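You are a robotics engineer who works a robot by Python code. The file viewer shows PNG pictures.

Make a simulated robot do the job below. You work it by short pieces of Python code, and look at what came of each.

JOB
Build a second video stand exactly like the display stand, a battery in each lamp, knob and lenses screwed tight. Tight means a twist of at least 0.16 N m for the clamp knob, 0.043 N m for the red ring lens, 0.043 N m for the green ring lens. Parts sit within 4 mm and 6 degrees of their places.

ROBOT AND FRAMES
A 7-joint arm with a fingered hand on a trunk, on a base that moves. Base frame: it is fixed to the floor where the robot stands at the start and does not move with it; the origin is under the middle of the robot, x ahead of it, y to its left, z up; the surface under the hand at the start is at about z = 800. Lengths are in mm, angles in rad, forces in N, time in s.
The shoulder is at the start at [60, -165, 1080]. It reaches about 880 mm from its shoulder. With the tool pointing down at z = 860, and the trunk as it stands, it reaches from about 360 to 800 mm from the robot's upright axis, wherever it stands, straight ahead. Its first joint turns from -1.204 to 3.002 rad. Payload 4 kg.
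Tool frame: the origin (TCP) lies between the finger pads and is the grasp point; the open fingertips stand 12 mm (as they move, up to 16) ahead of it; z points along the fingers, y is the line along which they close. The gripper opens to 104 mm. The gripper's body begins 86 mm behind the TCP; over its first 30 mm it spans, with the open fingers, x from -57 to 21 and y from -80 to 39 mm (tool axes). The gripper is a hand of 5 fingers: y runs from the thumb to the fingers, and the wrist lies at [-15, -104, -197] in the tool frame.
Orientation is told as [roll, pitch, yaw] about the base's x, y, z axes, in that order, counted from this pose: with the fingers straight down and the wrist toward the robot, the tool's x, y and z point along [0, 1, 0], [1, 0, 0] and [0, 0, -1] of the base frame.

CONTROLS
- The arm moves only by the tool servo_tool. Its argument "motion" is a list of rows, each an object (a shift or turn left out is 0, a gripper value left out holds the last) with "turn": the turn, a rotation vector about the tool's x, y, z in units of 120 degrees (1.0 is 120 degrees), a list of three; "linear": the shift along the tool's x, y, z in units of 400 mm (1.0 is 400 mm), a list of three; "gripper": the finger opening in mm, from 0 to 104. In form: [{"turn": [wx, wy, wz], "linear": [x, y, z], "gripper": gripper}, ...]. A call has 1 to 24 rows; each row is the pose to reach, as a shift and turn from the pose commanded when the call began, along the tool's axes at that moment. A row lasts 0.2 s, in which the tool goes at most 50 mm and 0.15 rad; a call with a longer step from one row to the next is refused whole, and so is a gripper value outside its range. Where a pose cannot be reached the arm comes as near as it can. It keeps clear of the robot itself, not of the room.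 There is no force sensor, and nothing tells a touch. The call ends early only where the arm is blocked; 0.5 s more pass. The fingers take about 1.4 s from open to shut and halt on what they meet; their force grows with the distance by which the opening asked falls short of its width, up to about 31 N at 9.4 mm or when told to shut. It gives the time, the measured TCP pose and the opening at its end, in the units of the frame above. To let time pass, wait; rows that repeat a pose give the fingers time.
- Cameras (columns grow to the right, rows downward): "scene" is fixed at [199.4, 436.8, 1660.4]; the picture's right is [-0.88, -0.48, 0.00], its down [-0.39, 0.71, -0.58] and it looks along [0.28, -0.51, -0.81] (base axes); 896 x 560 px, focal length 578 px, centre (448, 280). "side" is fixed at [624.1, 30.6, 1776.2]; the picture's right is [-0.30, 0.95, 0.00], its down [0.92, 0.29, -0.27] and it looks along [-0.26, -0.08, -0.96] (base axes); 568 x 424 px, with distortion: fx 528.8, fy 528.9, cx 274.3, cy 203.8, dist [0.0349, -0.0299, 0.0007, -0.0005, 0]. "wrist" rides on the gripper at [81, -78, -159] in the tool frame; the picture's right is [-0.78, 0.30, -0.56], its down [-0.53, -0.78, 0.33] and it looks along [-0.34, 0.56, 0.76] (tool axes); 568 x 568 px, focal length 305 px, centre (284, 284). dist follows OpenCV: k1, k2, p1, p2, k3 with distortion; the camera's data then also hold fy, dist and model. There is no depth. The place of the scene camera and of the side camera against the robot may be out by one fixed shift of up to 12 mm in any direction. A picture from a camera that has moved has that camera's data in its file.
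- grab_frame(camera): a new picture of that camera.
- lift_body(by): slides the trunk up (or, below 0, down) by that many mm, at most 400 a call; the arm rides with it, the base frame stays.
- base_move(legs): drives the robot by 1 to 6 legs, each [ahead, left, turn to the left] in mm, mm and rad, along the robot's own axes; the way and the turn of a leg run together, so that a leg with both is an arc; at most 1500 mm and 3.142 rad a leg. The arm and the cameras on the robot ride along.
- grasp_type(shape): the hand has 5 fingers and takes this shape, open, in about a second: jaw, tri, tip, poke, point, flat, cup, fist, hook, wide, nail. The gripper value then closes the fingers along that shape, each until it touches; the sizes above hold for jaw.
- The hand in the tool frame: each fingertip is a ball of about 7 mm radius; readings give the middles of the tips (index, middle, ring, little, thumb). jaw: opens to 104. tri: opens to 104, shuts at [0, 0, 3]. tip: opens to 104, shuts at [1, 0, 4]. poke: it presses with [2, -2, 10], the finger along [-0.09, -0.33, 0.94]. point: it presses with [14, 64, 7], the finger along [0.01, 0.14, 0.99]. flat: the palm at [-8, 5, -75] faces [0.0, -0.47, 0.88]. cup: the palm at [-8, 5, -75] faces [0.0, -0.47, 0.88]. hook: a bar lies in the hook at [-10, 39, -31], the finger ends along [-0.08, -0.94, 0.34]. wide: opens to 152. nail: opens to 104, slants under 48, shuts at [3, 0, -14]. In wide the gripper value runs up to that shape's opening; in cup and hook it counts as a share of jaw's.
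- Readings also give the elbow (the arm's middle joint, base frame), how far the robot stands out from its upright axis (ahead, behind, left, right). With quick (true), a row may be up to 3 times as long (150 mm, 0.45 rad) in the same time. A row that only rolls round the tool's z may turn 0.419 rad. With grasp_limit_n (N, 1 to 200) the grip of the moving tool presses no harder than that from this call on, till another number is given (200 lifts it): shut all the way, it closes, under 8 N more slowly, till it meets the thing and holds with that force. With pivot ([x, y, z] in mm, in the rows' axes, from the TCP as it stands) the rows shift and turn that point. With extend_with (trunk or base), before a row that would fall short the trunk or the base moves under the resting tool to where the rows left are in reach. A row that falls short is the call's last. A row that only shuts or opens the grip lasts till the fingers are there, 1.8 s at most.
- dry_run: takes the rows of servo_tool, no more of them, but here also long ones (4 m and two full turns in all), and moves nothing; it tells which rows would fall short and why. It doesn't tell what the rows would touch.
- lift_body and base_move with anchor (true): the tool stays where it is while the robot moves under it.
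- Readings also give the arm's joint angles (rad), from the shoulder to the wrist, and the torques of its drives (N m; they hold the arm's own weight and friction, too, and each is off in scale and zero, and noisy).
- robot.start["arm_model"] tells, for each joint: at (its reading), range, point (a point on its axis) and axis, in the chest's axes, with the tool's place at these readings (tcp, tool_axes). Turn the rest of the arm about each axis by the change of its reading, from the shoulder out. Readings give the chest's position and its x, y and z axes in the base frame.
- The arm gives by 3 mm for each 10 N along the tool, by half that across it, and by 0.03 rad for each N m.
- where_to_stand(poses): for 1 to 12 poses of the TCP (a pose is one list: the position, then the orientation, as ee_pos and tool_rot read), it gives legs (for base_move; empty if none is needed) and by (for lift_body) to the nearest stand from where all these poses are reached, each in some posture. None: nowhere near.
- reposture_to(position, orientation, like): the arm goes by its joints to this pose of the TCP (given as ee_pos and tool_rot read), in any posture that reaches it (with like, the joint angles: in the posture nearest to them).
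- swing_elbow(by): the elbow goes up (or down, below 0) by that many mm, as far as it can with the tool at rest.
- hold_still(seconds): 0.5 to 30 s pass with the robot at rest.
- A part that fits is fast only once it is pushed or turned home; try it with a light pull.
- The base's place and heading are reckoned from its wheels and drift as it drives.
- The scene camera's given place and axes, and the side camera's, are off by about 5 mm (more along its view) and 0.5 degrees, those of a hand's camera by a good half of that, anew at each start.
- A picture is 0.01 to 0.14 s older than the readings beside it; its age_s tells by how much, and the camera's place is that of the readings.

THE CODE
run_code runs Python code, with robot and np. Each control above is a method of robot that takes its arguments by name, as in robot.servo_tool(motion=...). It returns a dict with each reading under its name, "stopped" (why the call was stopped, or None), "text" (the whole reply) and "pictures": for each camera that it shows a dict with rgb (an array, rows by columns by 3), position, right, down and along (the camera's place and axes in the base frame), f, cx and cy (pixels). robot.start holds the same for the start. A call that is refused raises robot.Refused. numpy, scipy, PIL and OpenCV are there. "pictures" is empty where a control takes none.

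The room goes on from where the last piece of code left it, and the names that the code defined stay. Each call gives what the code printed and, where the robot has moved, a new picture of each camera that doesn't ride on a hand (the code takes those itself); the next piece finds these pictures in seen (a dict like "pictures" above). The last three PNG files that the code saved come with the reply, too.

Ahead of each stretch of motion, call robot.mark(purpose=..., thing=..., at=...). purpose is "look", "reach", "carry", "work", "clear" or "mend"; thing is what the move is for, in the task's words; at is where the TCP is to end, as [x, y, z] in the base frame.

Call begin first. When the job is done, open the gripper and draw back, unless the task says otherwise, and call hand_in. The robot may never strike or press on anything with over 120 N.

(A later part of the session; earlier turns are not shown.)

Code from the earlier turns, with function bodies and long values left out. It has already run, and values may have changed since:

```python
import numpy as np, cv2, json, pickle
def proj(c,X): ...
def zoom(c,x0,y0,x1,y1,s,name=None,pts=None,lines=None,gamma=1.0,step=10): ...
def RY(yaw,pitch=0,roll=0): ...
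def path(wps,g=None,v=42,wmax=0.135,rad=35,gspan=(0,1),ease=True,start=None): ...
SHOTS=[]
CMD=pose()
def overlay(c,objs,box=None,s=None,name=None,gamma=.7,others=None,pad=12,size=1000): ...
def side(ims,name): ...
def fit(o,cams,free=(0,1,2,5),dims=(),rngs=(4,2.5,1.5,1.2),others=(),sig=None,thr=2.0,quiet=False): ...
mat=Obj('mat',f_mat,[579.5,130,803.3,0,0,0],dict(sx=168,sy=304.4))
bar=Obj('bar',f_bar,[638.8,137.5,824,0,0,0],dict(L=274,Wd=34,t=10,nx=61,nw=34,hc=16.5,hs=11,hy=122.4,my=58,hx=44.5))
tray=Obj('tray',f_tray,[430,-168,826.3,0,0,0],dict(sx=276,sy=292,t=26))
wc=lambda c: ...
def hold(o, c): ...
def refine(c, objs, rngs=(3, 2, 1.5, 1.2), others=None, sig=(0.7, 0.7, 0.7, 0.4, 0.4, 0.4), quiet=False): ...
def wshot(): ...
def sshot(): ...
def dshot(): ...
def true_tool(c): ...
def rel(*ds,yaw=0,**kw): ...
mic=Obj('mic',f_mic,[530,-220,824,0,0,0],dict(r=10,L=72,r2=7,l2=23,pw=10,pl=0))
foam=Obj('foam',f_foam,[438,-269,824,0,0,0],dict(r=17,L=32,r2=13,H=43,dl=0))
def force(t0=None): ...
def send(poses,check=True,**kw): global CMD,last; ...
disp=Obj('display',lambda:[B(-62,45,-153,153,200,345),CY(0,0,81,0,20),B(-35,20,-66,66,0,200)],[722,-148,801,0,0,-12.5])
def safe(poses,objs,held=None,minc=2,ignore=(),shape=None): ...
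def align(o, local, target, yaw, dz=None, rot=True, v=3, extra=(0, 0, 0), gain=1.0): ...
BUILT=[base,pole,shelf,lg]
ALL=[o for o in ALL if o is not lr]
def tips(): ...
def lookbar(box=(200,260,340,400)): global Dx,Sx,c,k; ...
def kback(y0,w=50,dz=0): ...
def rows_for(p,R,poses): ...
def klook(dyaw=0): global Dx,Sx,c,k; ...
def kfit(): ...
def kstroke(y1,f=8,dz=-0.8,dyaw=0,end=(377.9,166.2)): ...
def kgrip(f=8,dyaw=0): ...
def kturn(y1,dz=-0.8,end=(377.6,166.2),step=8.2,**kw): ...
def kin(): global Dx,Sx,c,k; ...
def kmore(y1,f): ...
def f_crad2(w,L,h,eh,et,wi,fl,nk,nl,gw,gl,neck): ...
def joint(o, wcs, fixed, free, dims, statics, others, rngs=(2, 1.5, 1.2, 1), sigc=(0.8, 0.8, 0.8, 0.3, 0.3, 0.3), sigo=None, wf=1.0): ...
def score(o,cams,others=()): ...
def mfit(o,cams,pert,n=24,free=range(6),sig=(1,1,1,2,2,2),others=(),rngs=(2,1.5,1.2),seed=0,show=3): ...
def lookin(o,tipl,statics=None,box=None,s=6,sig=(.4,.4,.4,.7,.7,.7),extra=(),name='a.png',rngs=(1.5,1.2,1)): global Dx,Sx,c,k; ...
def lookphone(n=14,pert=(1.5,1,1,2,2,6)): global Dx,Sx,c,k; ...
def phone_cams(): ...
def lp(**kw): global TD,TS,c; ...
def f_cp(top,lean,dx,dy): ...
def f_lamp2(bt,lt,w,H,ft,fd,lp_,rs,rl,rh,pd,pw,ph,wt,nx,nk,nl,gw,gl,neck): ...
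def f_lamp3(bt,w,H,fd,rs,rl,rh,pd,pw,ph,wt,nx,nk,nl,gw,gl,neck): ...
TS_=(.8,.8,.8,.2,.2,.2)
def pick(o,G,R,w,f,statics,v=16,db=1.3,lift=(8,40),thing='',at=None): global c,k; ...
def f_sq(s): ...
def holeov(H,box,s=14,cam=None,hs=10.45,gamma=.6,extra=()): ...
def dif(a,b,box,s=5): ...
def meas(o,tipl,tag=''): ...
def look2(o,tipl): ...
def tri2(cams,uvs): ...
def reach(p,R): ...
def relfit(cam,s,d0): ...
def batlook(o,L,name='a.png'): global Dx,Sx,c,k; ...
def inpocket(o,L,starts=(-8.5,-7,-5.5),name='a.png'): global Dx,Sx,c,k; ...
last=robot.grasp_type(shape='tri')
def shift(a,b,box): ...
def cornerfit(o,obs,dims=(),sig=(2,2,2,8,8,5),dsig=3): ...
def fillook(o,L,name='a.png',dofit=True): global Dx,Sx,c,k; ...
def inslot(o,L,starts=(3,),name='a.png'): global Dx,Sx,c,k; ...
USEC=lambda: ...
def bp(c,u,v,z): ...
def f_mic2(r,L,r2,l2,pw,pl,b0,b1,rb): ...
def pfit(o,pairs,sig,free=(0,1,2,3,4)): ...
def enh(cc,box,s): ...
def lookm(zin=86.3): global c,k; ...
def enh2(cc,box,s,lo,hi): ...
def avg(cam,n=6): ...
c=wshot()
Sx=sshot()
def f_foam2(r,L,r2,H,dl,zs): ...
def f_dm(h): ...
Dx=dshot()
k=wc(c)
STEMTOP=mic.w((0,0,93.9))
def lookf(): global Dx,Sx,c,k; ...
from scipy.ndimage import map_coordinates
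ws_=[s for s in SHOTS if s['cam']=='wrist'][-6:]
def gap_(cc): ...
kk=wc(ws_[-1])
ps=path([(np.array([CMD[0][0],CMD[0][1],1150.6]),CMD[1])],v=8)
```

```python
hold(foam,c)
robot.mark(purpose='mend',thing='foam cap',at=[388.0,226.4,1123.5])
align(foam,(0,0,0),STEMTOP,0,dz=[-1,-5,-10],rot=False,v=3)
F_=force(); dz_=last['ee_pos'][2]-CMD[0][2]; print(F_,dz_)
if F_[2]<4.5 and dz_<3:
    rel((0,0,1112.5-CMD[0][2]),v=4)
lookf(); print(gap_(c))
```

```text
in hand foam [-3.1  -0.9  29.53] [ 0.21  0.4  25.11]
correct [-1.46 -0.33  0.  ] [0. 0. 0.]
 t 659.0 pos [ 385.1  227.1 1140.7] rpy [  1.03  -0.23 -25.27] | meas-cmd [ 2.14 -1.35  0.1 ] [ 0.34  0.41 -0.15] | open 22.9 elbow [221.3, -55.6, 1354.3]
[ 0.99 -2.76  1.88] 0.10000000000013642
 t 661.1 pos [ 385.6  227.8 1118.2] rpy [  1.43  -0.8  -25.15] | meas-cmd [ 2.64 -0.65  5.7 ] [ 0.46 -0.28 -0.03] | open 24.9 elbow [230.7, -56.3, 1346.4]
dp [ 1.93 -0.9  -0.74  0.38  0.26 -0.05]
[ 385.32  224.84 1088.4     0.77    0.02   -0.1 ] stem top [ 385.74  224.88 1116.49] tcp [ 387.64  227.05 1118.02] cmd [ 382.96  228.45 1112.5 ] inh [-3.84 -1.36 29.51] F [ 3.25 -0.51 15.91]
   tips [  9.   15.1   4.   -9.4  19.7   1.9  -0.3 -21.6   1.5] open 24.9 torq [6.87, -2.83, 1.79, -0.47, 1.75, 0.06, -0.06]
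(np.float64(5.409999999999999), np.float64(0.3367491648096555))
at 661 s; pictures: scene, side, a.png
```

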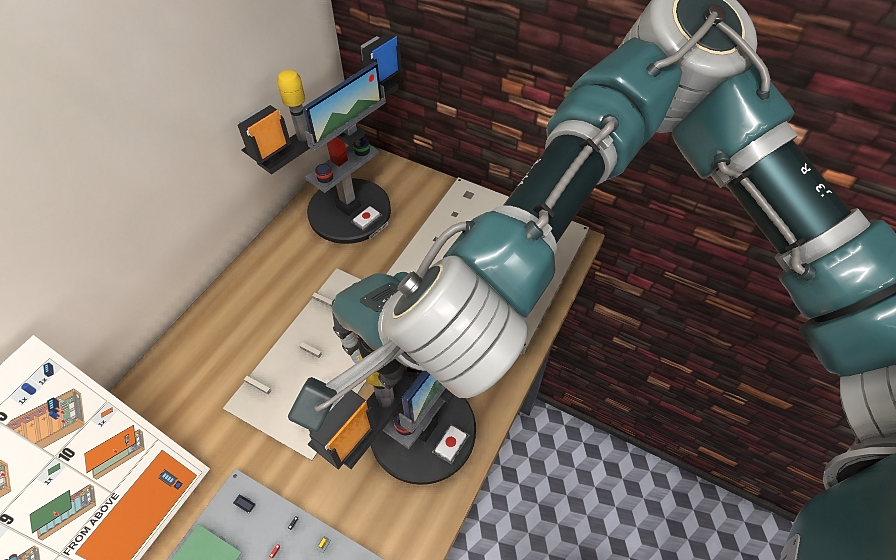

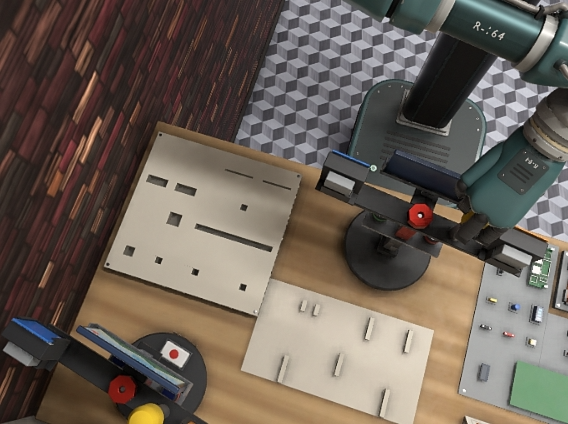

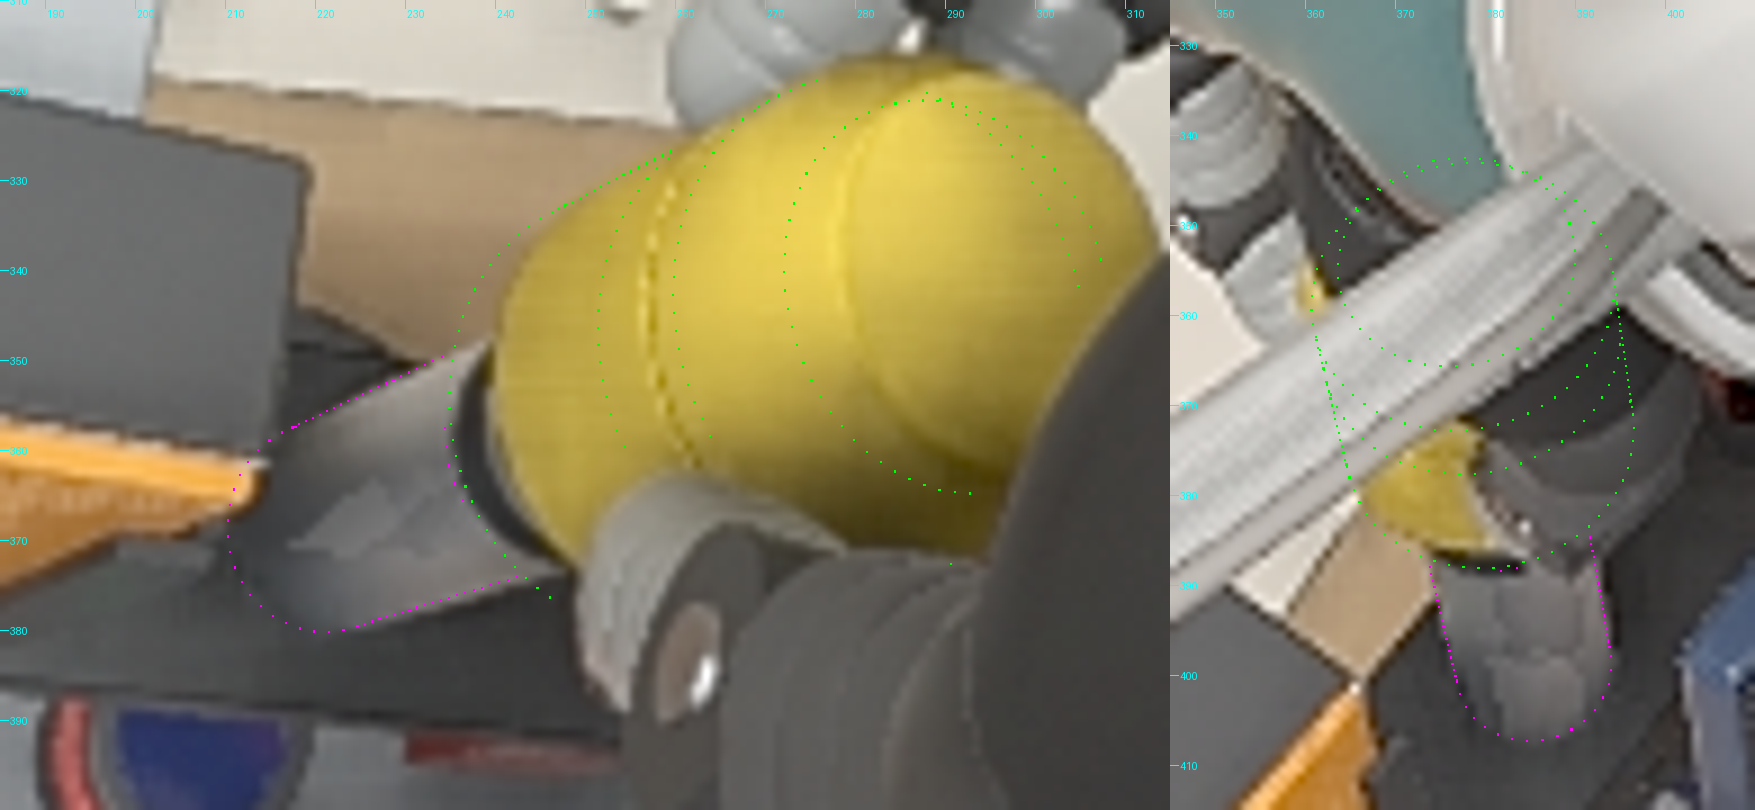

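```python
foam.pose=np.array([385.6,224.9,1093.6,0,0,0.]); fit(foam,[k],free=range(5),rngs=(2,1.5,1),sig=[1,1,1,1,1],others=BUILT); hold(foam,c); g0=gap_(c); kQ=k
rel((0,0,1123.2-CMD[0][2]),v=3)
lookf(); print(g0,gap_(c))
side([zoom(kQ,195,310,315,395,6,gamma=.7),zoom(k,195,310,315,395,6,gamma=.7),zoom(Sx,355,355,405,415,8,gamma=.7)],'a.png')
```

```text
foam [ 385.44  224.61 1094.38    1.1     0.26    0.  ] {'r': 16.84, 'L': 34.51, 'r2': 13.06, 'H': 42.27, 'dl': 0.0, 'zs': 23.91} sd [0.34 0.55 0.99 0.38 0.29] [('wr', 168, 0.22)]
in hand foam [-3.82 -1.11 23.53] [-0.22  1.32 25.19]
 t 662.3 pos [ 384.8  228.2 1121.5] rpy [  0.92  -0.23 -25.21] | meas-cmd [ 1.84 -0.25 -1.7 ] [ 0.24  0.46 -0.09] | open 24.6 elbow [225.7, -56.5, 1350.8]
dp [ 1.72 -1.22 -1.95  0.25  0.18  0.04]
[ 385.14  224.37 1096.14    0.77   -0.17    0.06] stem top [ 385.74  224.88 1116.49] tcp [ 387.26  227.14 1119.74] cmd [ 382.96  228.45 1123.2 ] inh [-3.84 -0.75 23.54] F [ 3.41 -2.27 -2.76]
   tips [  9.   15.1   4.   -7.9  20.3   4.4  -0.3 -21.6   1.5] open 24.6 torq [14.96, -2.65, 8.38, -2.63, -0.1, -0.3, 0.16]
(np.float64(5.409999999999999), np.float64(0.3367491648096555)) (np.float64(6.039999999999999), np.float64(0.21307275752662497))
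at 662 s; pictures: scene, side, a.png
```

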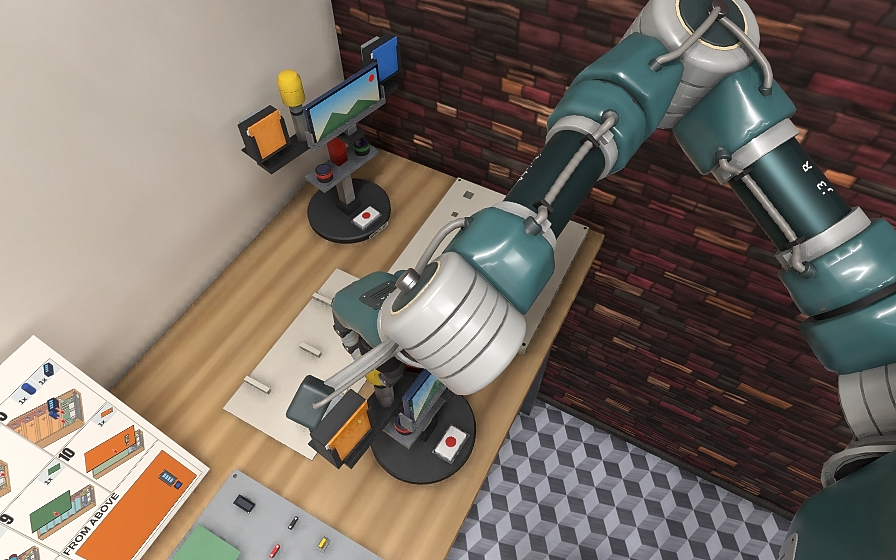

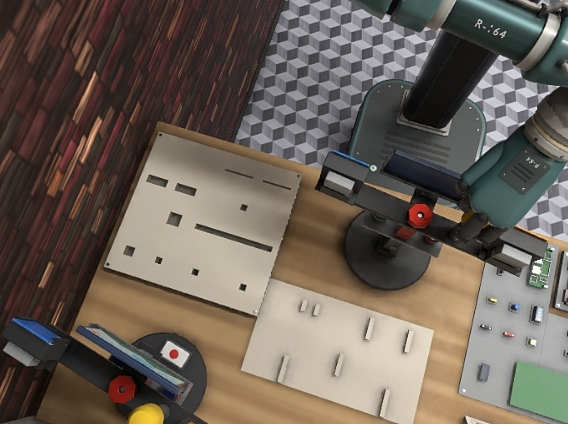

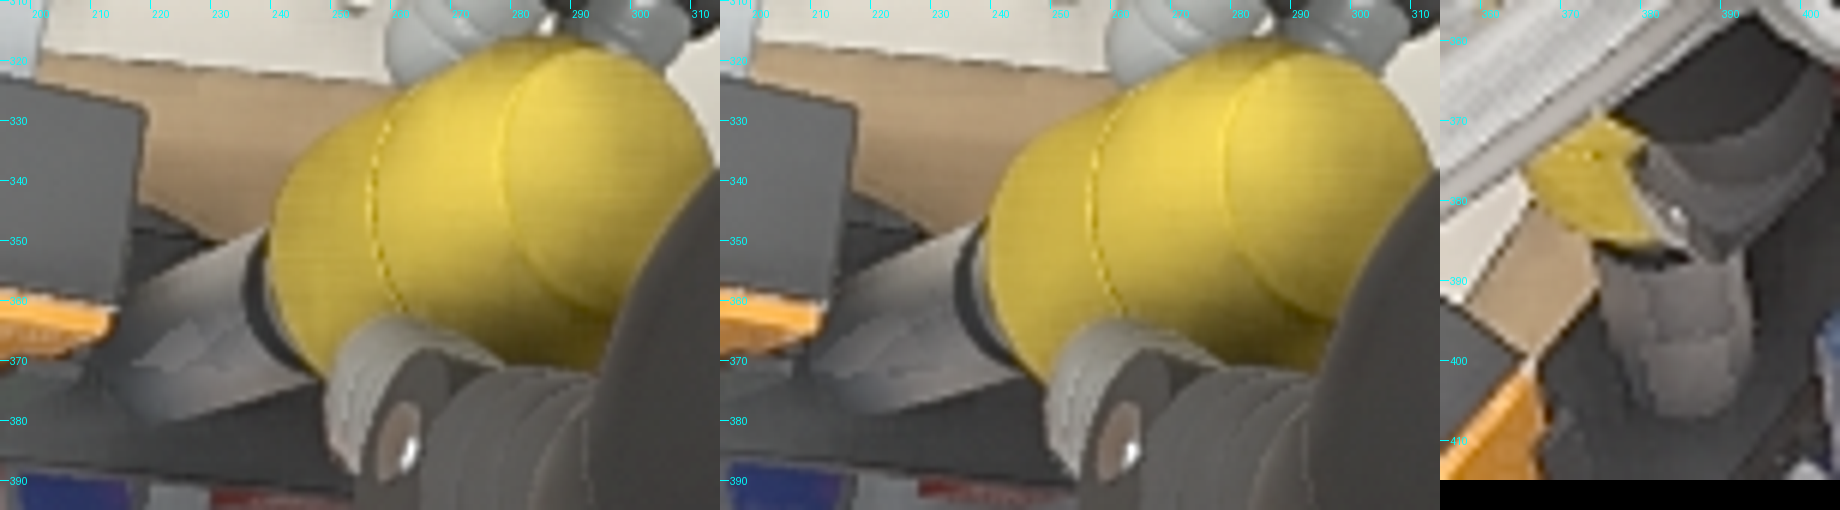

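```python
hold(foam,c)
robot.mark(purpose='mend',thing='foam cap',at=[387.5,226.8,1142.5])
send(path([(np.array([CMD[0][0],CMD[0][1],1144.5]),CMD[1])],v=8)); TQ0=np.array(last['joint torques'])
lookf()
```

```text
in hand foam [-3.84 -0.75 23.54] [-0.18  0.28 25.21]
dp [ 1.07 -0.59 -3.11  0.28  0.05  0.04]
[ 382.51  224.   1117.34    0.76    1.3     0.14] stem top [ 385.74  224.88 1116.49] tcp [ 385.79  226.73 1140.97] cmd [ 382.96  228.45 1144.5 ] inh [-4.36 -1.85 23.54] F [-0. -0. -0.]
   tips [  8.9  15.    4.6  -8.5  19.7   4.2   0.  -21.2   3.5] open 22.4 torq [13.59, -1.21, 7.04, -3.6, -0.78, -0.19, 0.11]
at 664 s; pictures: scene, side, a.png
```

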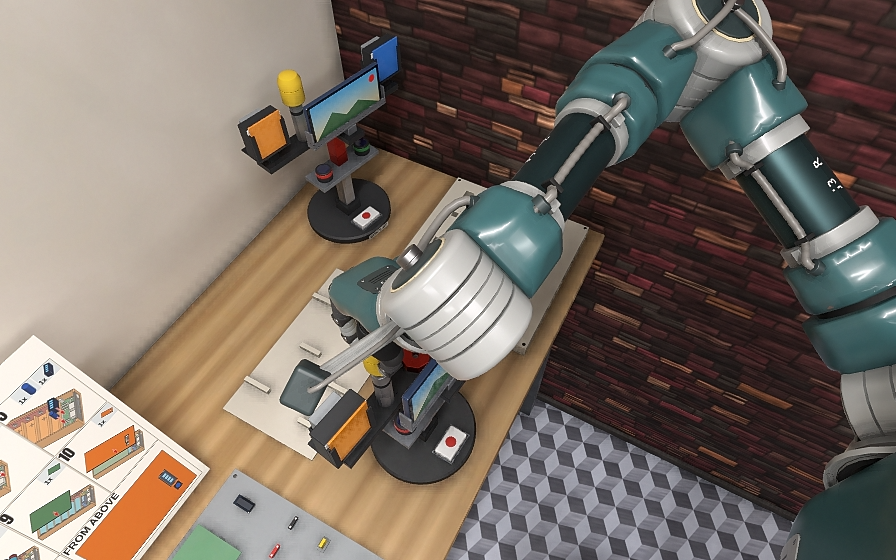

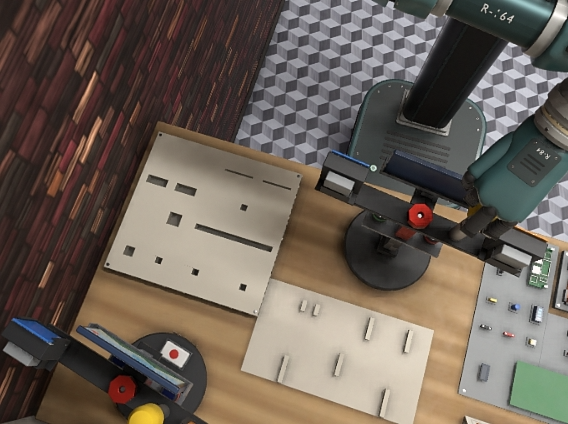

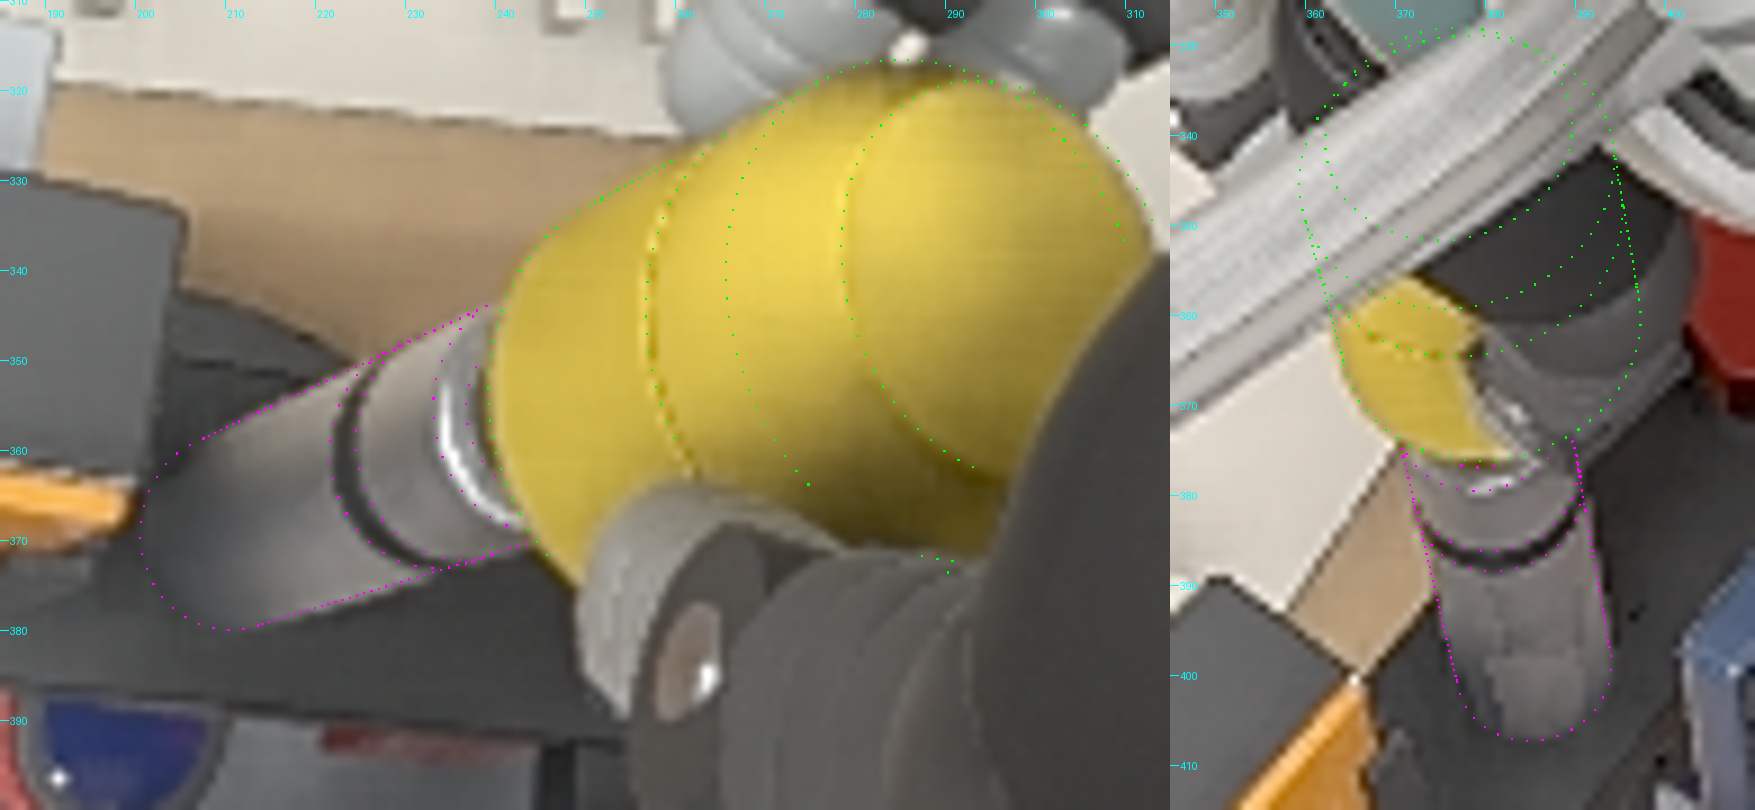

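```python
hold(foam,c)
robot.mark(purpose='mend',thing='foam cap',at=[388.5,227.3,1117.5])
align(foam,(0,0,0),STEMTOP,0,dz=[0],rot=False,v=3,gain=.9)
lookf(); e_=foam.pose[:2]-STEMTOP[:2]; print(e_)
if np.linalg.norm(e_)<1.0:
    hold(foam,c); TQ0=np.array(last['joint torques'])
    rel((-e_[0]*.5,-e_[1]*.5,-7),v=2.5)
    F_=force(); dz_=last['ee_pos'][2]-CMD[0][2]; print(F_,dz_)
    if F_[2]<4.5 and dz_<3: rel((0,0,1112.5-CMD[0][2]),v=4)
    lookf(); print(gap_(c))
```

```text
in hand foam [-4.36 -1.85 23.54] [-0.29  1.89 25.18]
correct [2.91 0.8  0.  ] [0. 0. 0.]
 t 664.4 pos [ 387.3  228.9 1144.5] rpy [  0.97  -0.11 -25.1 ] | meas-cmd [ 1.43 -0.35  0.  ] [0.34 0.54 0.02] | open 22.4 elbow [222.7, -56.2, 1357.8]
dp [ 1.6  -0.99 -2.48  0.1   0.16  0.11]
[ 386.04  224.84 1118.64    0.54    1.44    0.2 ] stem top [ 385.74  224.88 1116.49] tcp [ 389.34  227.72 1142.27] cmd [ 385.87  229.25 1144.5 ] inh [-4.43 -1.77 23.55] F [ 0.41 -1.33 -0.14]
   tips [  8.9  15.    4.6  -8.5  19.7   4.2   0.  -21.2   3.5] open 22.4 torq [13.74, -2.07, 7.22, -3.49, -0.77, -0.25, 0.14]
[ 0.3  -0.04]
in hand foam [-4.43 -1.77 23.55] [-0.4   1.87 25.18]
 t 665.5 pos [ 387.1  228.9 1137.9] rpy [  0.97  -0.23 -25.1 ] | meas-cmd [ 1.38 -0.38  0.4 ] [0.29 0.43 0.02] | open 22.4 elbow [224.7, -52.3, 1352.1]
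[-0.22 -0.07  0.09] 0.40000000000009095
 t 667.3 pos [ 388.   229.4 1118.8] rpy [  1.26  -0.63 -25.1 ] | meas-cmd [2.28 0.12 6.3 ] [ 0.38 -0.05  0.02] | open 22.8 elbow [230.3, -55.0, 1343.1]
dp [ 1.16 -2.12 -2.05  0.4   0.1   0.02]
[ 386.1   223.84 1093.1     0.2    -0.11    0.08] stem top [ 385.74  224.88 1116.49] tcp [ 389.02  227.55 1116.78] cmd [ 385.72  229.28 1112.5 ] inh [-5.26 -1.22 23.53] F [ 1.47  1.78 13.29]
   tips [  9.5  13.7   3.7  -8.7  18.8   3.   -0.6 -21.3   2.8] open 22.8 torq [7.75, -2.04, 2.43, -1.5, 0.86, -0.01, 0.0]
(np.float64(5.330000000000001), np.float64(0.40816663263917036))
at 667 s; pictures: scene, side, a.png
```

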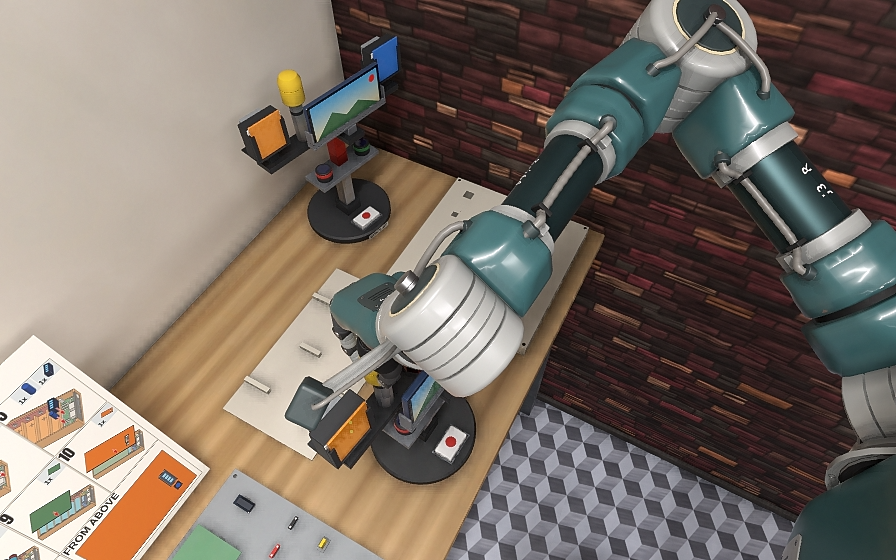

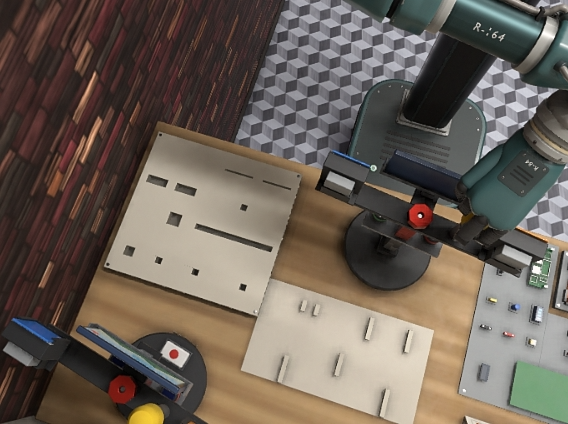

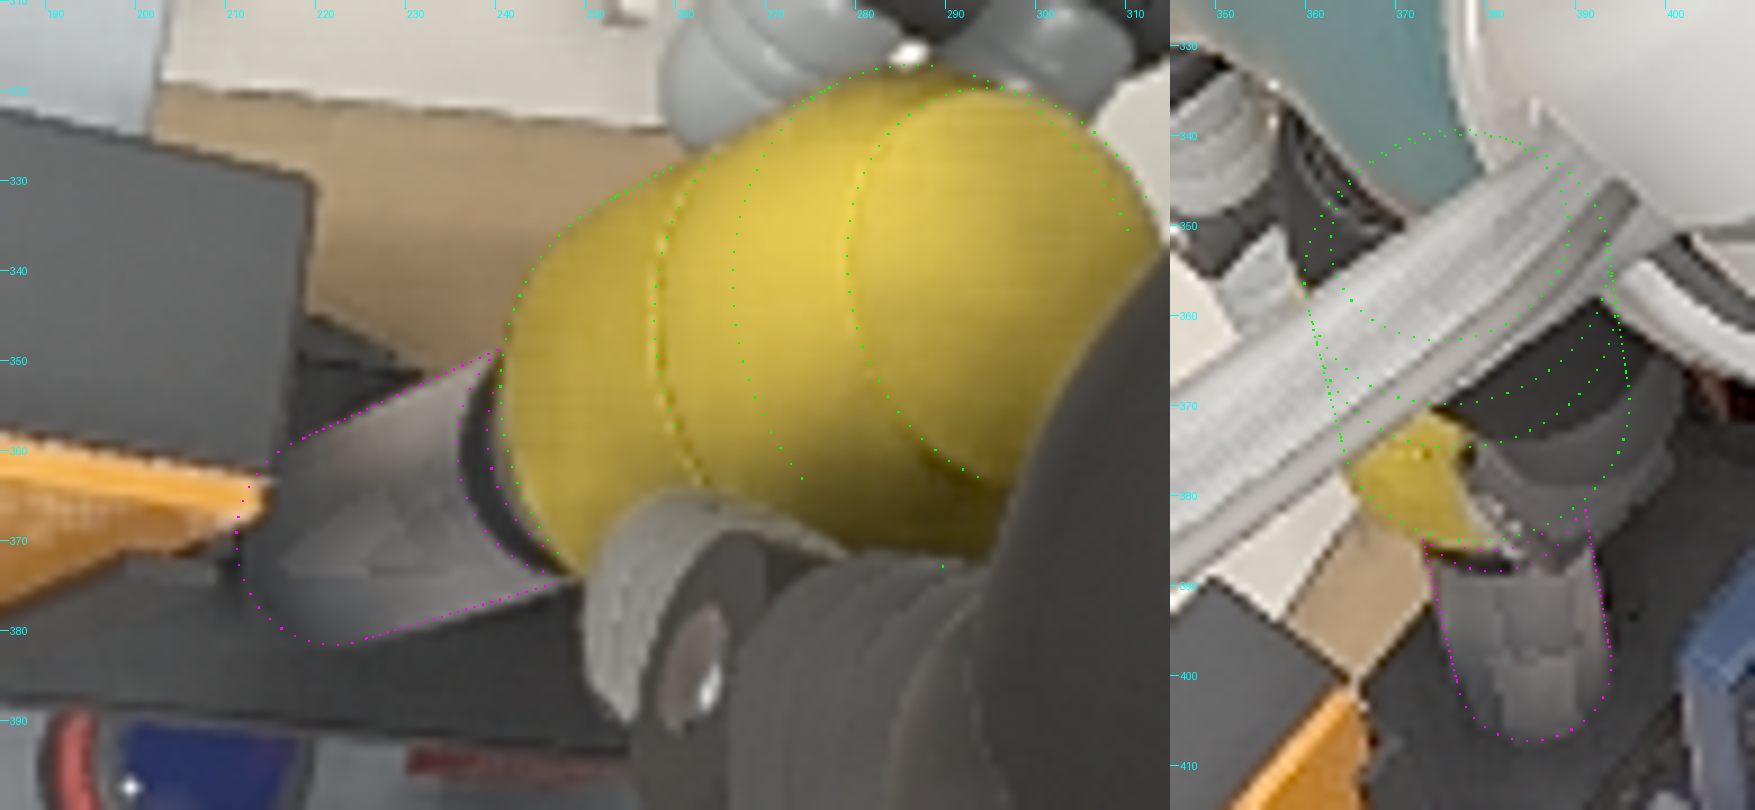

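```python
foam.pose=np.array([385.7,224.9,1094.1,0,0,0.]); BUILT.append(foam)
p0=CMD[0].copy(); R_=CMD[1]
first=[(p0+[0,0,5],R_,0),(p0+[0,0,5],R_,39)]
up=path([(p0+[0,0,24],R_),(p0+[0,0,58],R_),(np.array([360,150,1192.]),RY(-20)),(np.array([290,-90,1185.]),RY(-10))],v=40,rad=25,start=(p0+[0,0,5],R_))
n_=len(up); rows=[(q[0],q[1],float(np.interp(i,[4,n_-1],[39,100]))) for i,q in enumerate(up)]
for r_ in rows: print(np.round(r_[0],1),r_[2])
safe(first+rows,[o for o in BUILT if o not in (foam,)]+ALL+[disp],minc=2)
safe(rows[3:],[foam],minc=-20)
```

```text
[ 385.7  229.3 1138.9] 39.0
[ 383.1  221.3 1171.3] 39.0
[ 371.9  186.7 1182.1] 39.0
[ 360.4  150.6 1190.2] 39.0
[ 349.4  113.5 1190.9] 39.0
[ 338.5   76.2 1189.8] 49.166666666666664
[ 327.6   38.8 1188.8] 59.33333333333333
[ 316.7    1.5 1187.7] 69.5
[ 305.8  -35.8 1186.6] 79.66666666666666
[ 294.9  -73.2 1185.5] 89.83333333333333
[ 290.  -90. 1185.] 100.0
13 rows; clearance {'phone': (9.7, 'th', 2), 'lampA': (18.9, 'th', 0), 'orange filter': (20.0, 'th', 1), 'mic': (-1.9, 'tip', 0)}
Traceback (most recent call last):
  File "code316", line 7, in <module>
    safe(first+rows,[o for o in BUILT if o not in (foam,)]+ALL+[disp],minc=2)
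    ~~~~^^^^^^^^^^^^^^^^^^^^^^^^^^^^^^^^^^^^^^^^^^^^^^^^^^^^^^^^^^^^^^^^^^^^^
  File "code48", line 8, in safe
    if bad: raise RuntimeError('too close %s; nothing moved'%bad)
            ^^^^^^^^^^^^^^^^^^^^^^^^^^^^^^^^^^^^^^^^^^^^^^^^^^^^^
RuntimeError: too close {'mic': (-1.9, 'tip', 0)}; nothing moved
at 667 s; pictures: none, as the robot has not moved
```

```python
up=path([(p0+[0,0,62],R_),(np.array([360,150,1192.]),RY(-20)),(np.array([290,-90,1185.]),RY(-10))],v=40,rad=20,start=(p0+[0,0,42],R_),ease=False)
n_=len(up); rows=[(p0+[0,0,20],R_,39),(p0+[0,0,42],R_,39)]+[(q[0],q[1],float(np.interp(i,[1,n_-2],[39,100]))) for i,q in enumerate(up)]
for r_ in rows: print(np.round(r_[0],1),r_[2])
safe([first[1]]+rows,[o for o in BUILT if o not in (foam,mic)]+ALL+[disp],minc=4)
robot.mark(purpose='clear',thing='foam cap',at=[290.,-90.,1185.])
send(first,check=False); tips()
send(rows); tips()
Sx=sshot(); Sx['cam']='scene'; Dx=dshot(); Dx['cam']='side'; c=wshot()
side([zoom(Sx,295,220,515,495,4,gamma=.75),zoom(Sx,225,25,415,255,5,gamma=.75)],'a.png')
zoom(Dx,300,135,560,300,6,'b.png',gamma=.7)
```

```text
[ 385.7  229.3 1132.5] 39
[ 385.7  229.3 1154.5] 39
[ 379.8  211.1 1178.5] 39.0
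[ 367.9  174.4 1186.6] 39.0
[ 356.3  137.3 1191.5] 49.166666666666664
[ 345.2   99.4 1190.5] 59.33333333333333
[ 334.2   61.5 1189.4] 69.5
[ 323.1   23.6 1188.3] 79.66666666666666
[ 312.1  -14.2 1187.2] 89.83333333333333
[ 301.   -52.1 1186.1] 100.0
[ 290.  -90. 1185.] 100.0
12 rows; clearance {'phone': (3.1, 'thip', 0), 'lampA': (18.9, 'th', 0), 'orange filter': (19.1, 'th', 0)}
Traceback (most recent call last):
  File "code317", line 4, in <module>
    safe([first[1]]+rows,[o for o in BUILT if o not in (foam,mic)]+ALL+[disp],minc=4)
    ~~~~^^^^^^^^^^^^^^^^^^^^^^^^^^^^^^^^^^^^^^^^^^^^^^^^^^^^^^^^^^^^^^^^^^^^^^^^^^^^^
  File "code48", line 8, in safe
    if bad: raise RuntimeError('too close %s; nothing moved'%bad)
            ^^^^^^^^^^^^^^^^^^^^^^^^^^^^^^^^^^^^^^^^^^^^^^^^^^^^^
RuntimeError: too close {'phone': (3.1, 'thip', 0)}; nothing moved
at 667 s; pictures: none, as the robot has not moved
```

```python
first=[(p0+[0,0,5],R_,0),(p0+[0,0,5],R_,35)]
rows=[(p0+[0,0,20],R_,35),(p0+[0,0,42],R_,35)]+[(q[0],q[1],float(np.interp(i,[0,n_-2],[35,100]))) for i,q in enumerate(up)]
safe([first[1]]+rows,[o for o in BUILT if o not in (foam,mic)]+ALL+[disp],minc=4)
robot.mark(purpose='clear',thing='foam cap',at=[290.,-90.,1185.])
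send(first,check=False); tips()
send(rows); tips()
Sx=sshot(); Sx['cam']='scene'; Dx=dshot(); Dx['cam']='side'; c=wshot()
side([zoom(Sx,295,220,515,495,4,gamma=.75),zoom(Sx,225,25,415,255,5,gamma=.75)],'a.png')
zoom(Dx,300,135,560,300,6,'b.png',gamma=.7)
```

```text
12 rows; clearance {'phone': (4.0, 'thip', 0), 'lampA': (18.6, 'th', 0), 'orange filter': (19.0, 'th', 0)}
   tips [  8.6  24.2   4.1  -8.4  25.8   4.3  -0.2 -25.3   3.3] open 34.2 torq [14.56, -1.74, 7.47, -2.93, -0.69, -0.3, 0.16]
   tips [  8.9  57.4   3.3  -8.6  57.2   3.3  -0.9 -58.2   1.4] open 96.4 torq [4.92, -8.93, 6.44, -2.7, -0.55, 0.43, 0.2]
at 672 s; pictures: scene, side, a.png, b.png
```

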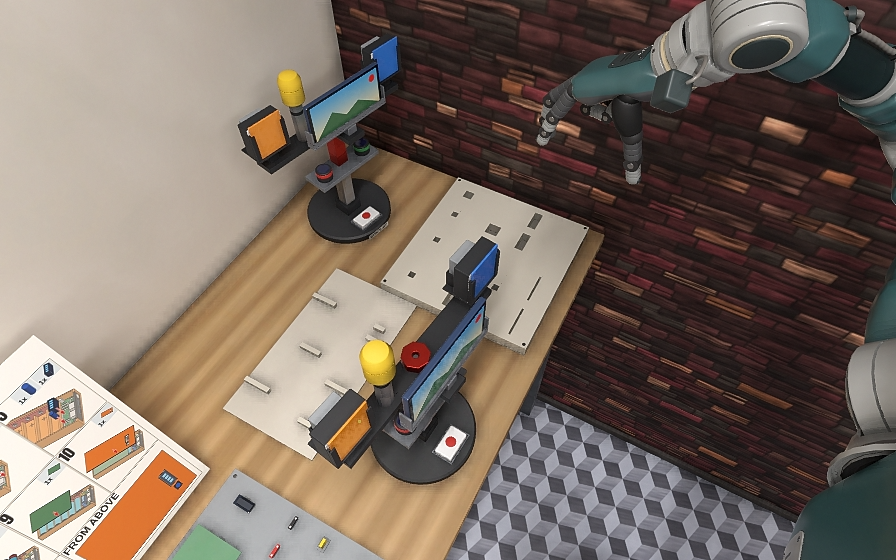

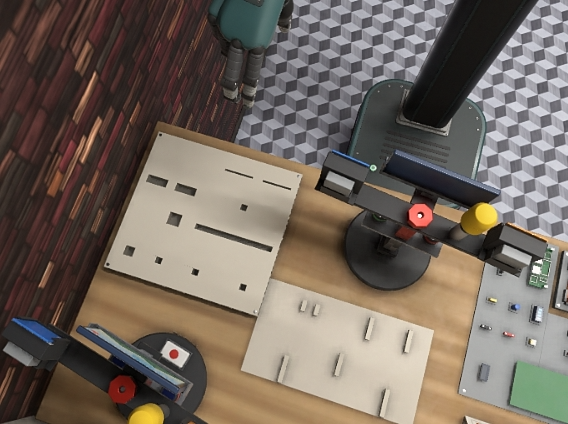

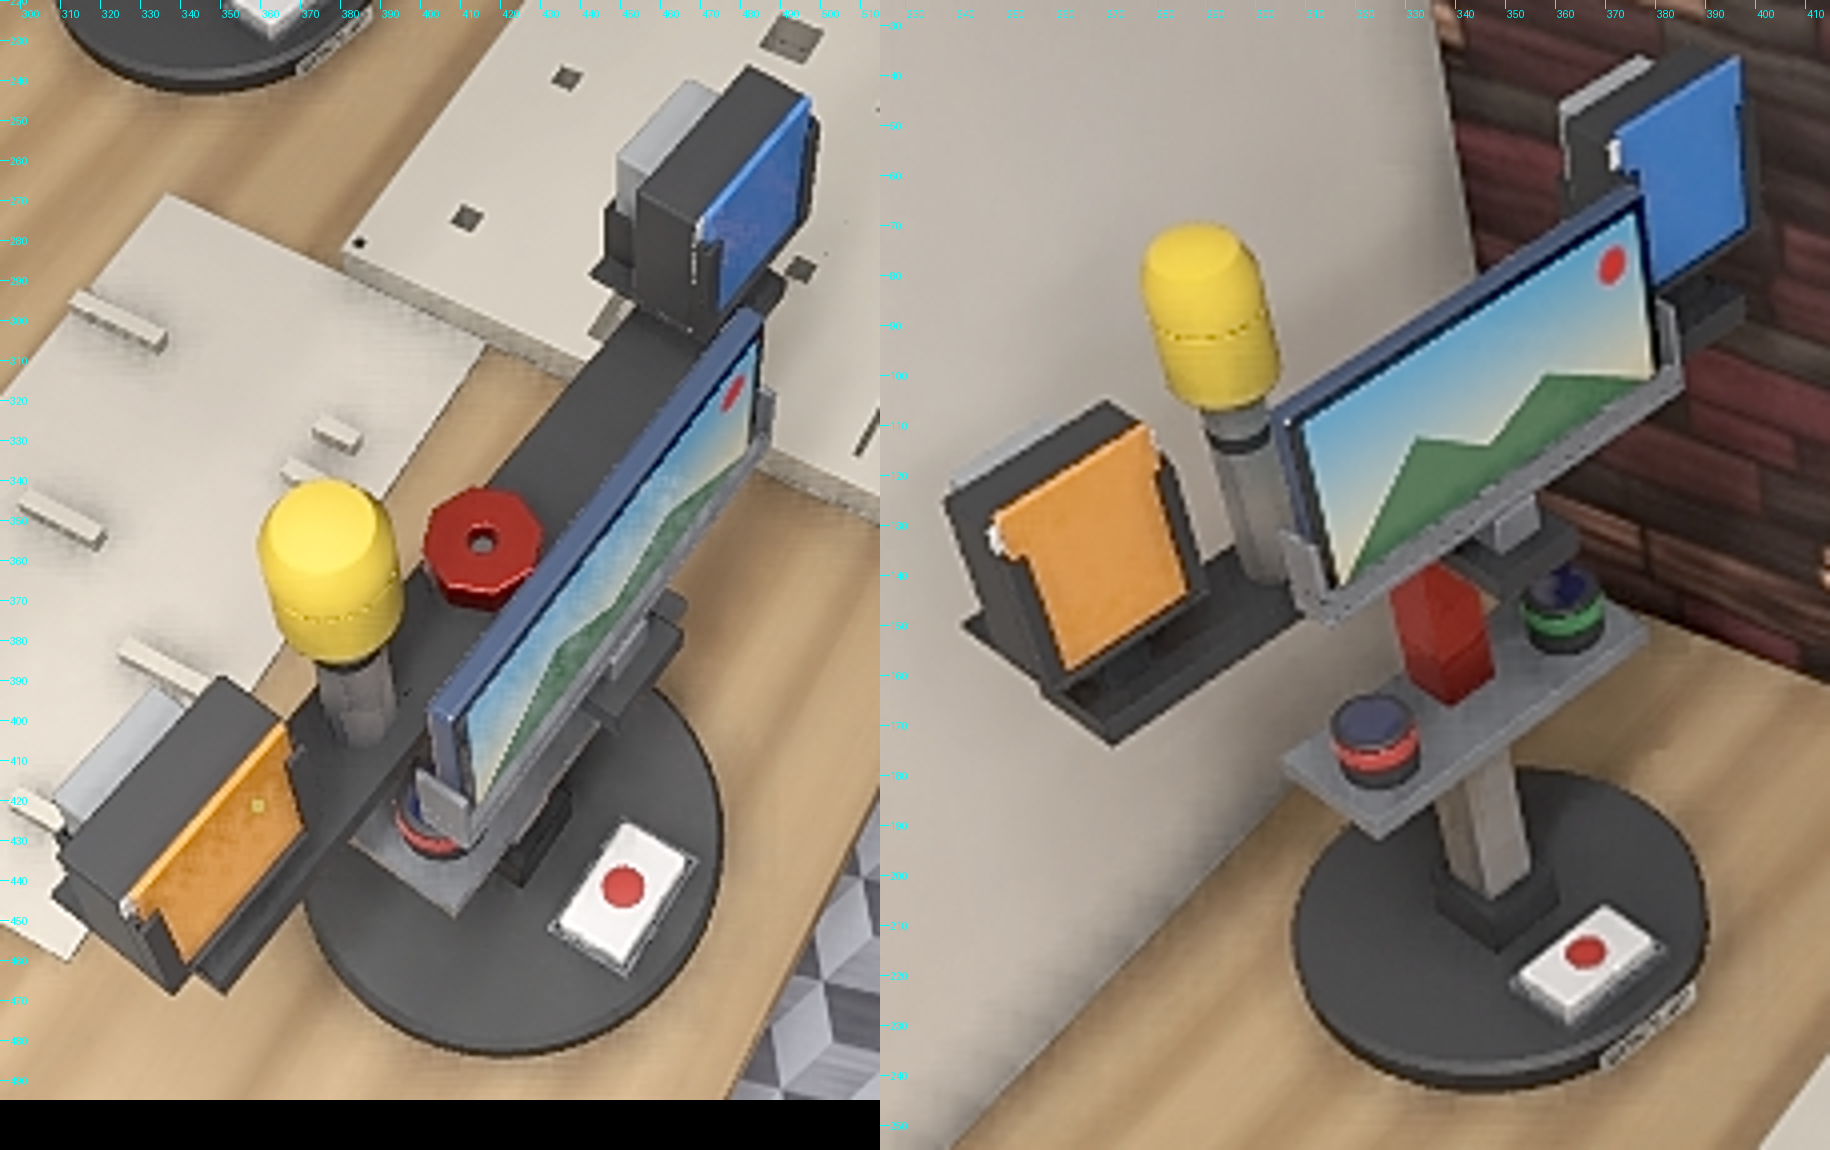

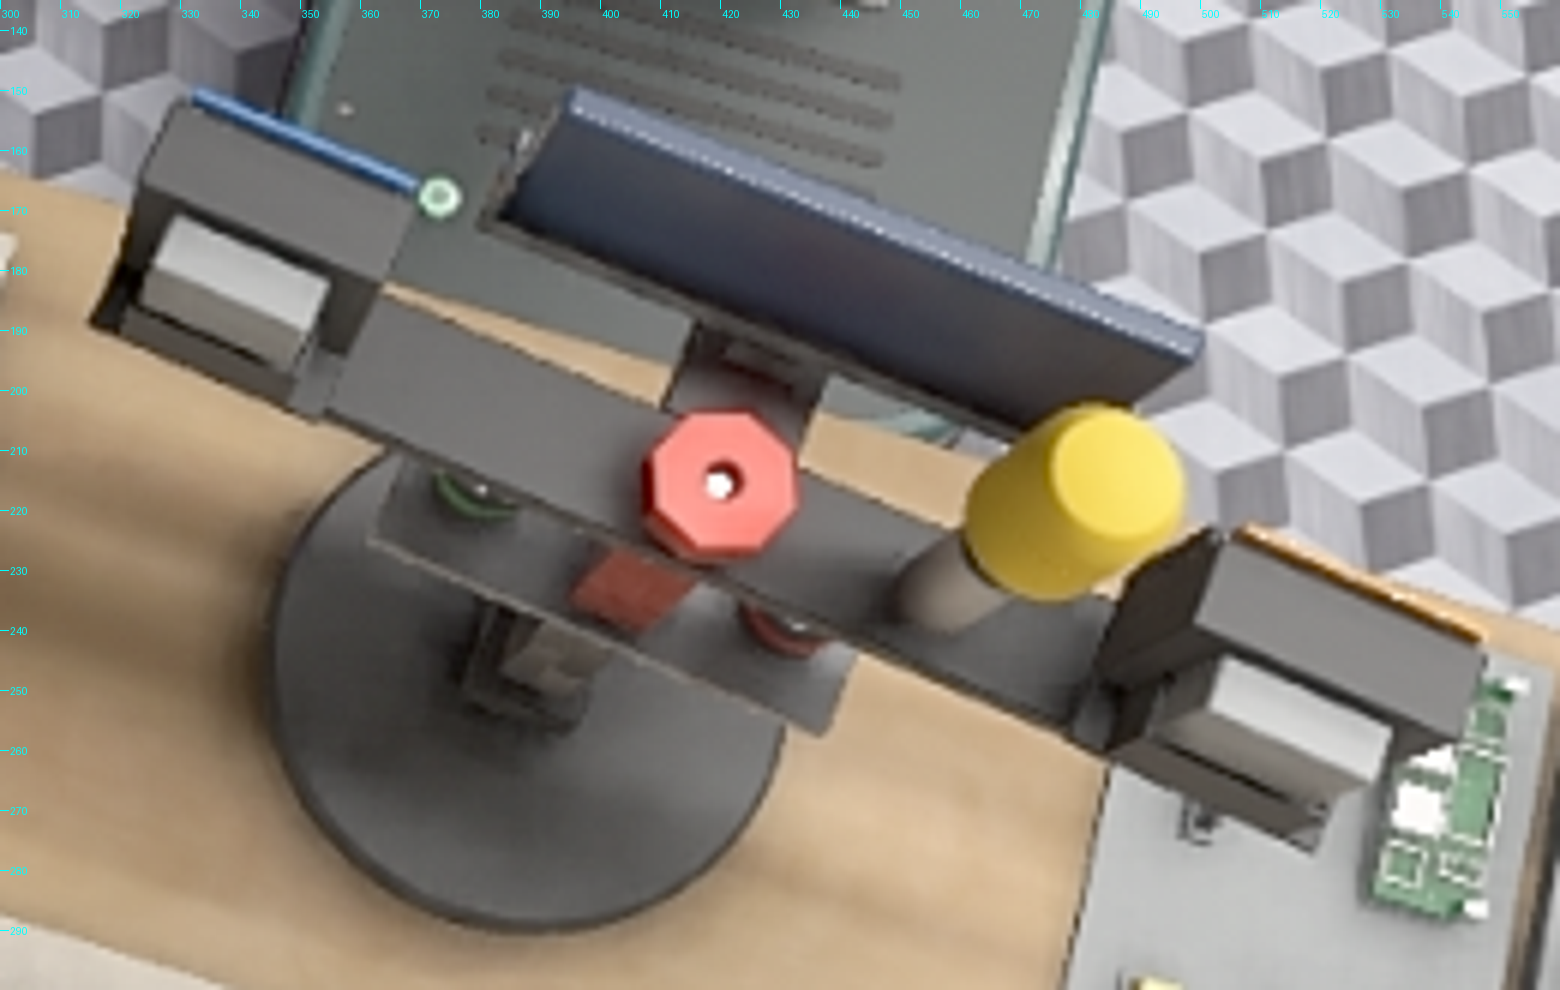

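```python
import copy
k=refine(c,[tray,mat],others=ALL+BUILT,sig=TS_)
# present poses of the built parts
NOW=[copy.deepcopy(o) for o in BUILT]
for o,b_ in zip(NOW,BUILT):
    if o.name in('pole','red'): continue
    try:
        fit(o,[Sx,Dx],free=(0,1,2,5) if o.name not in('mic','foam','red lens','green lens') else (0,1,2),rngs=(1.5,1.2,1),sig=[2,2,2,2][:4 if o.name not in('mic','foam','red lens','green lens') else 3],others=BUILT,quiet=True)
        print(o.name,np.round(o.pose-b_.pose,1))
    except Exception as e: print(o.name,'-',e)
# the same model moved onto the display
dbar=copy.deepcopy(bar); 
yw=-12.5; dbar.pose=np.array([735.4-58*-np.sin(np.radians(yw)),-90.1-58*np.cos(np.radians(yw)),1024.3,0,0,yw]); print(dbar.pose)
def moved(dbar):
    Rb,tb=bar.Rt(); Rd,td=dbar.Rt(); out=[]
    for o in BUILT:
        q=copy.deepcopy(o); Ro,to=o.Rt(); q.set(Rd@Rb.T@Ro,td+Rd@Rb.T@(to-tb)); out.append(q)
    return out
DISP=moved(dbar)
side([overlay(Sx,NOW,(295,220,515,495),4),overlay(Sx,DISP,(225,25,415,255),5)],'a.png')
overlay(k,DISP,(130,90,430,330),5,name='b.png')
```

```text
dp [ 0.45  1.19 -0.13  0.    0.2   0.  ] [('tray', 236), ('mat', 87)]
base - need at least one array to concatenate
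shelf - need at least one array to concatenate
green lens [0.1 0.7 0.  0.  0.  0. ]
red lens [-0.3  0.6 -0.5  0.   0.   0. ]
bar - need at least one array to concatenate
knob [-0.3  0.9  0.7  0.   0.   0.6]
cradle - need at least one array to concatenate
phone - need at least one array to concatenate
lampA - need at least one array to concatenate
lampB - need at least one array to concatenate
bat2 - need at least one array to concatenate
bat1 - need at least one array to concatenate
orange filter - need at least one array to concatenate
blue filter - need at least one array to concatenate
mic - need at least one array to concatenate
foam [-1.   1.2  2.8  0.   0.   0. ]
[ 722.85 -146.73 1024.3     0.      0.    -12.5 ]
at 672 s; pictures: a.png, b.png
```

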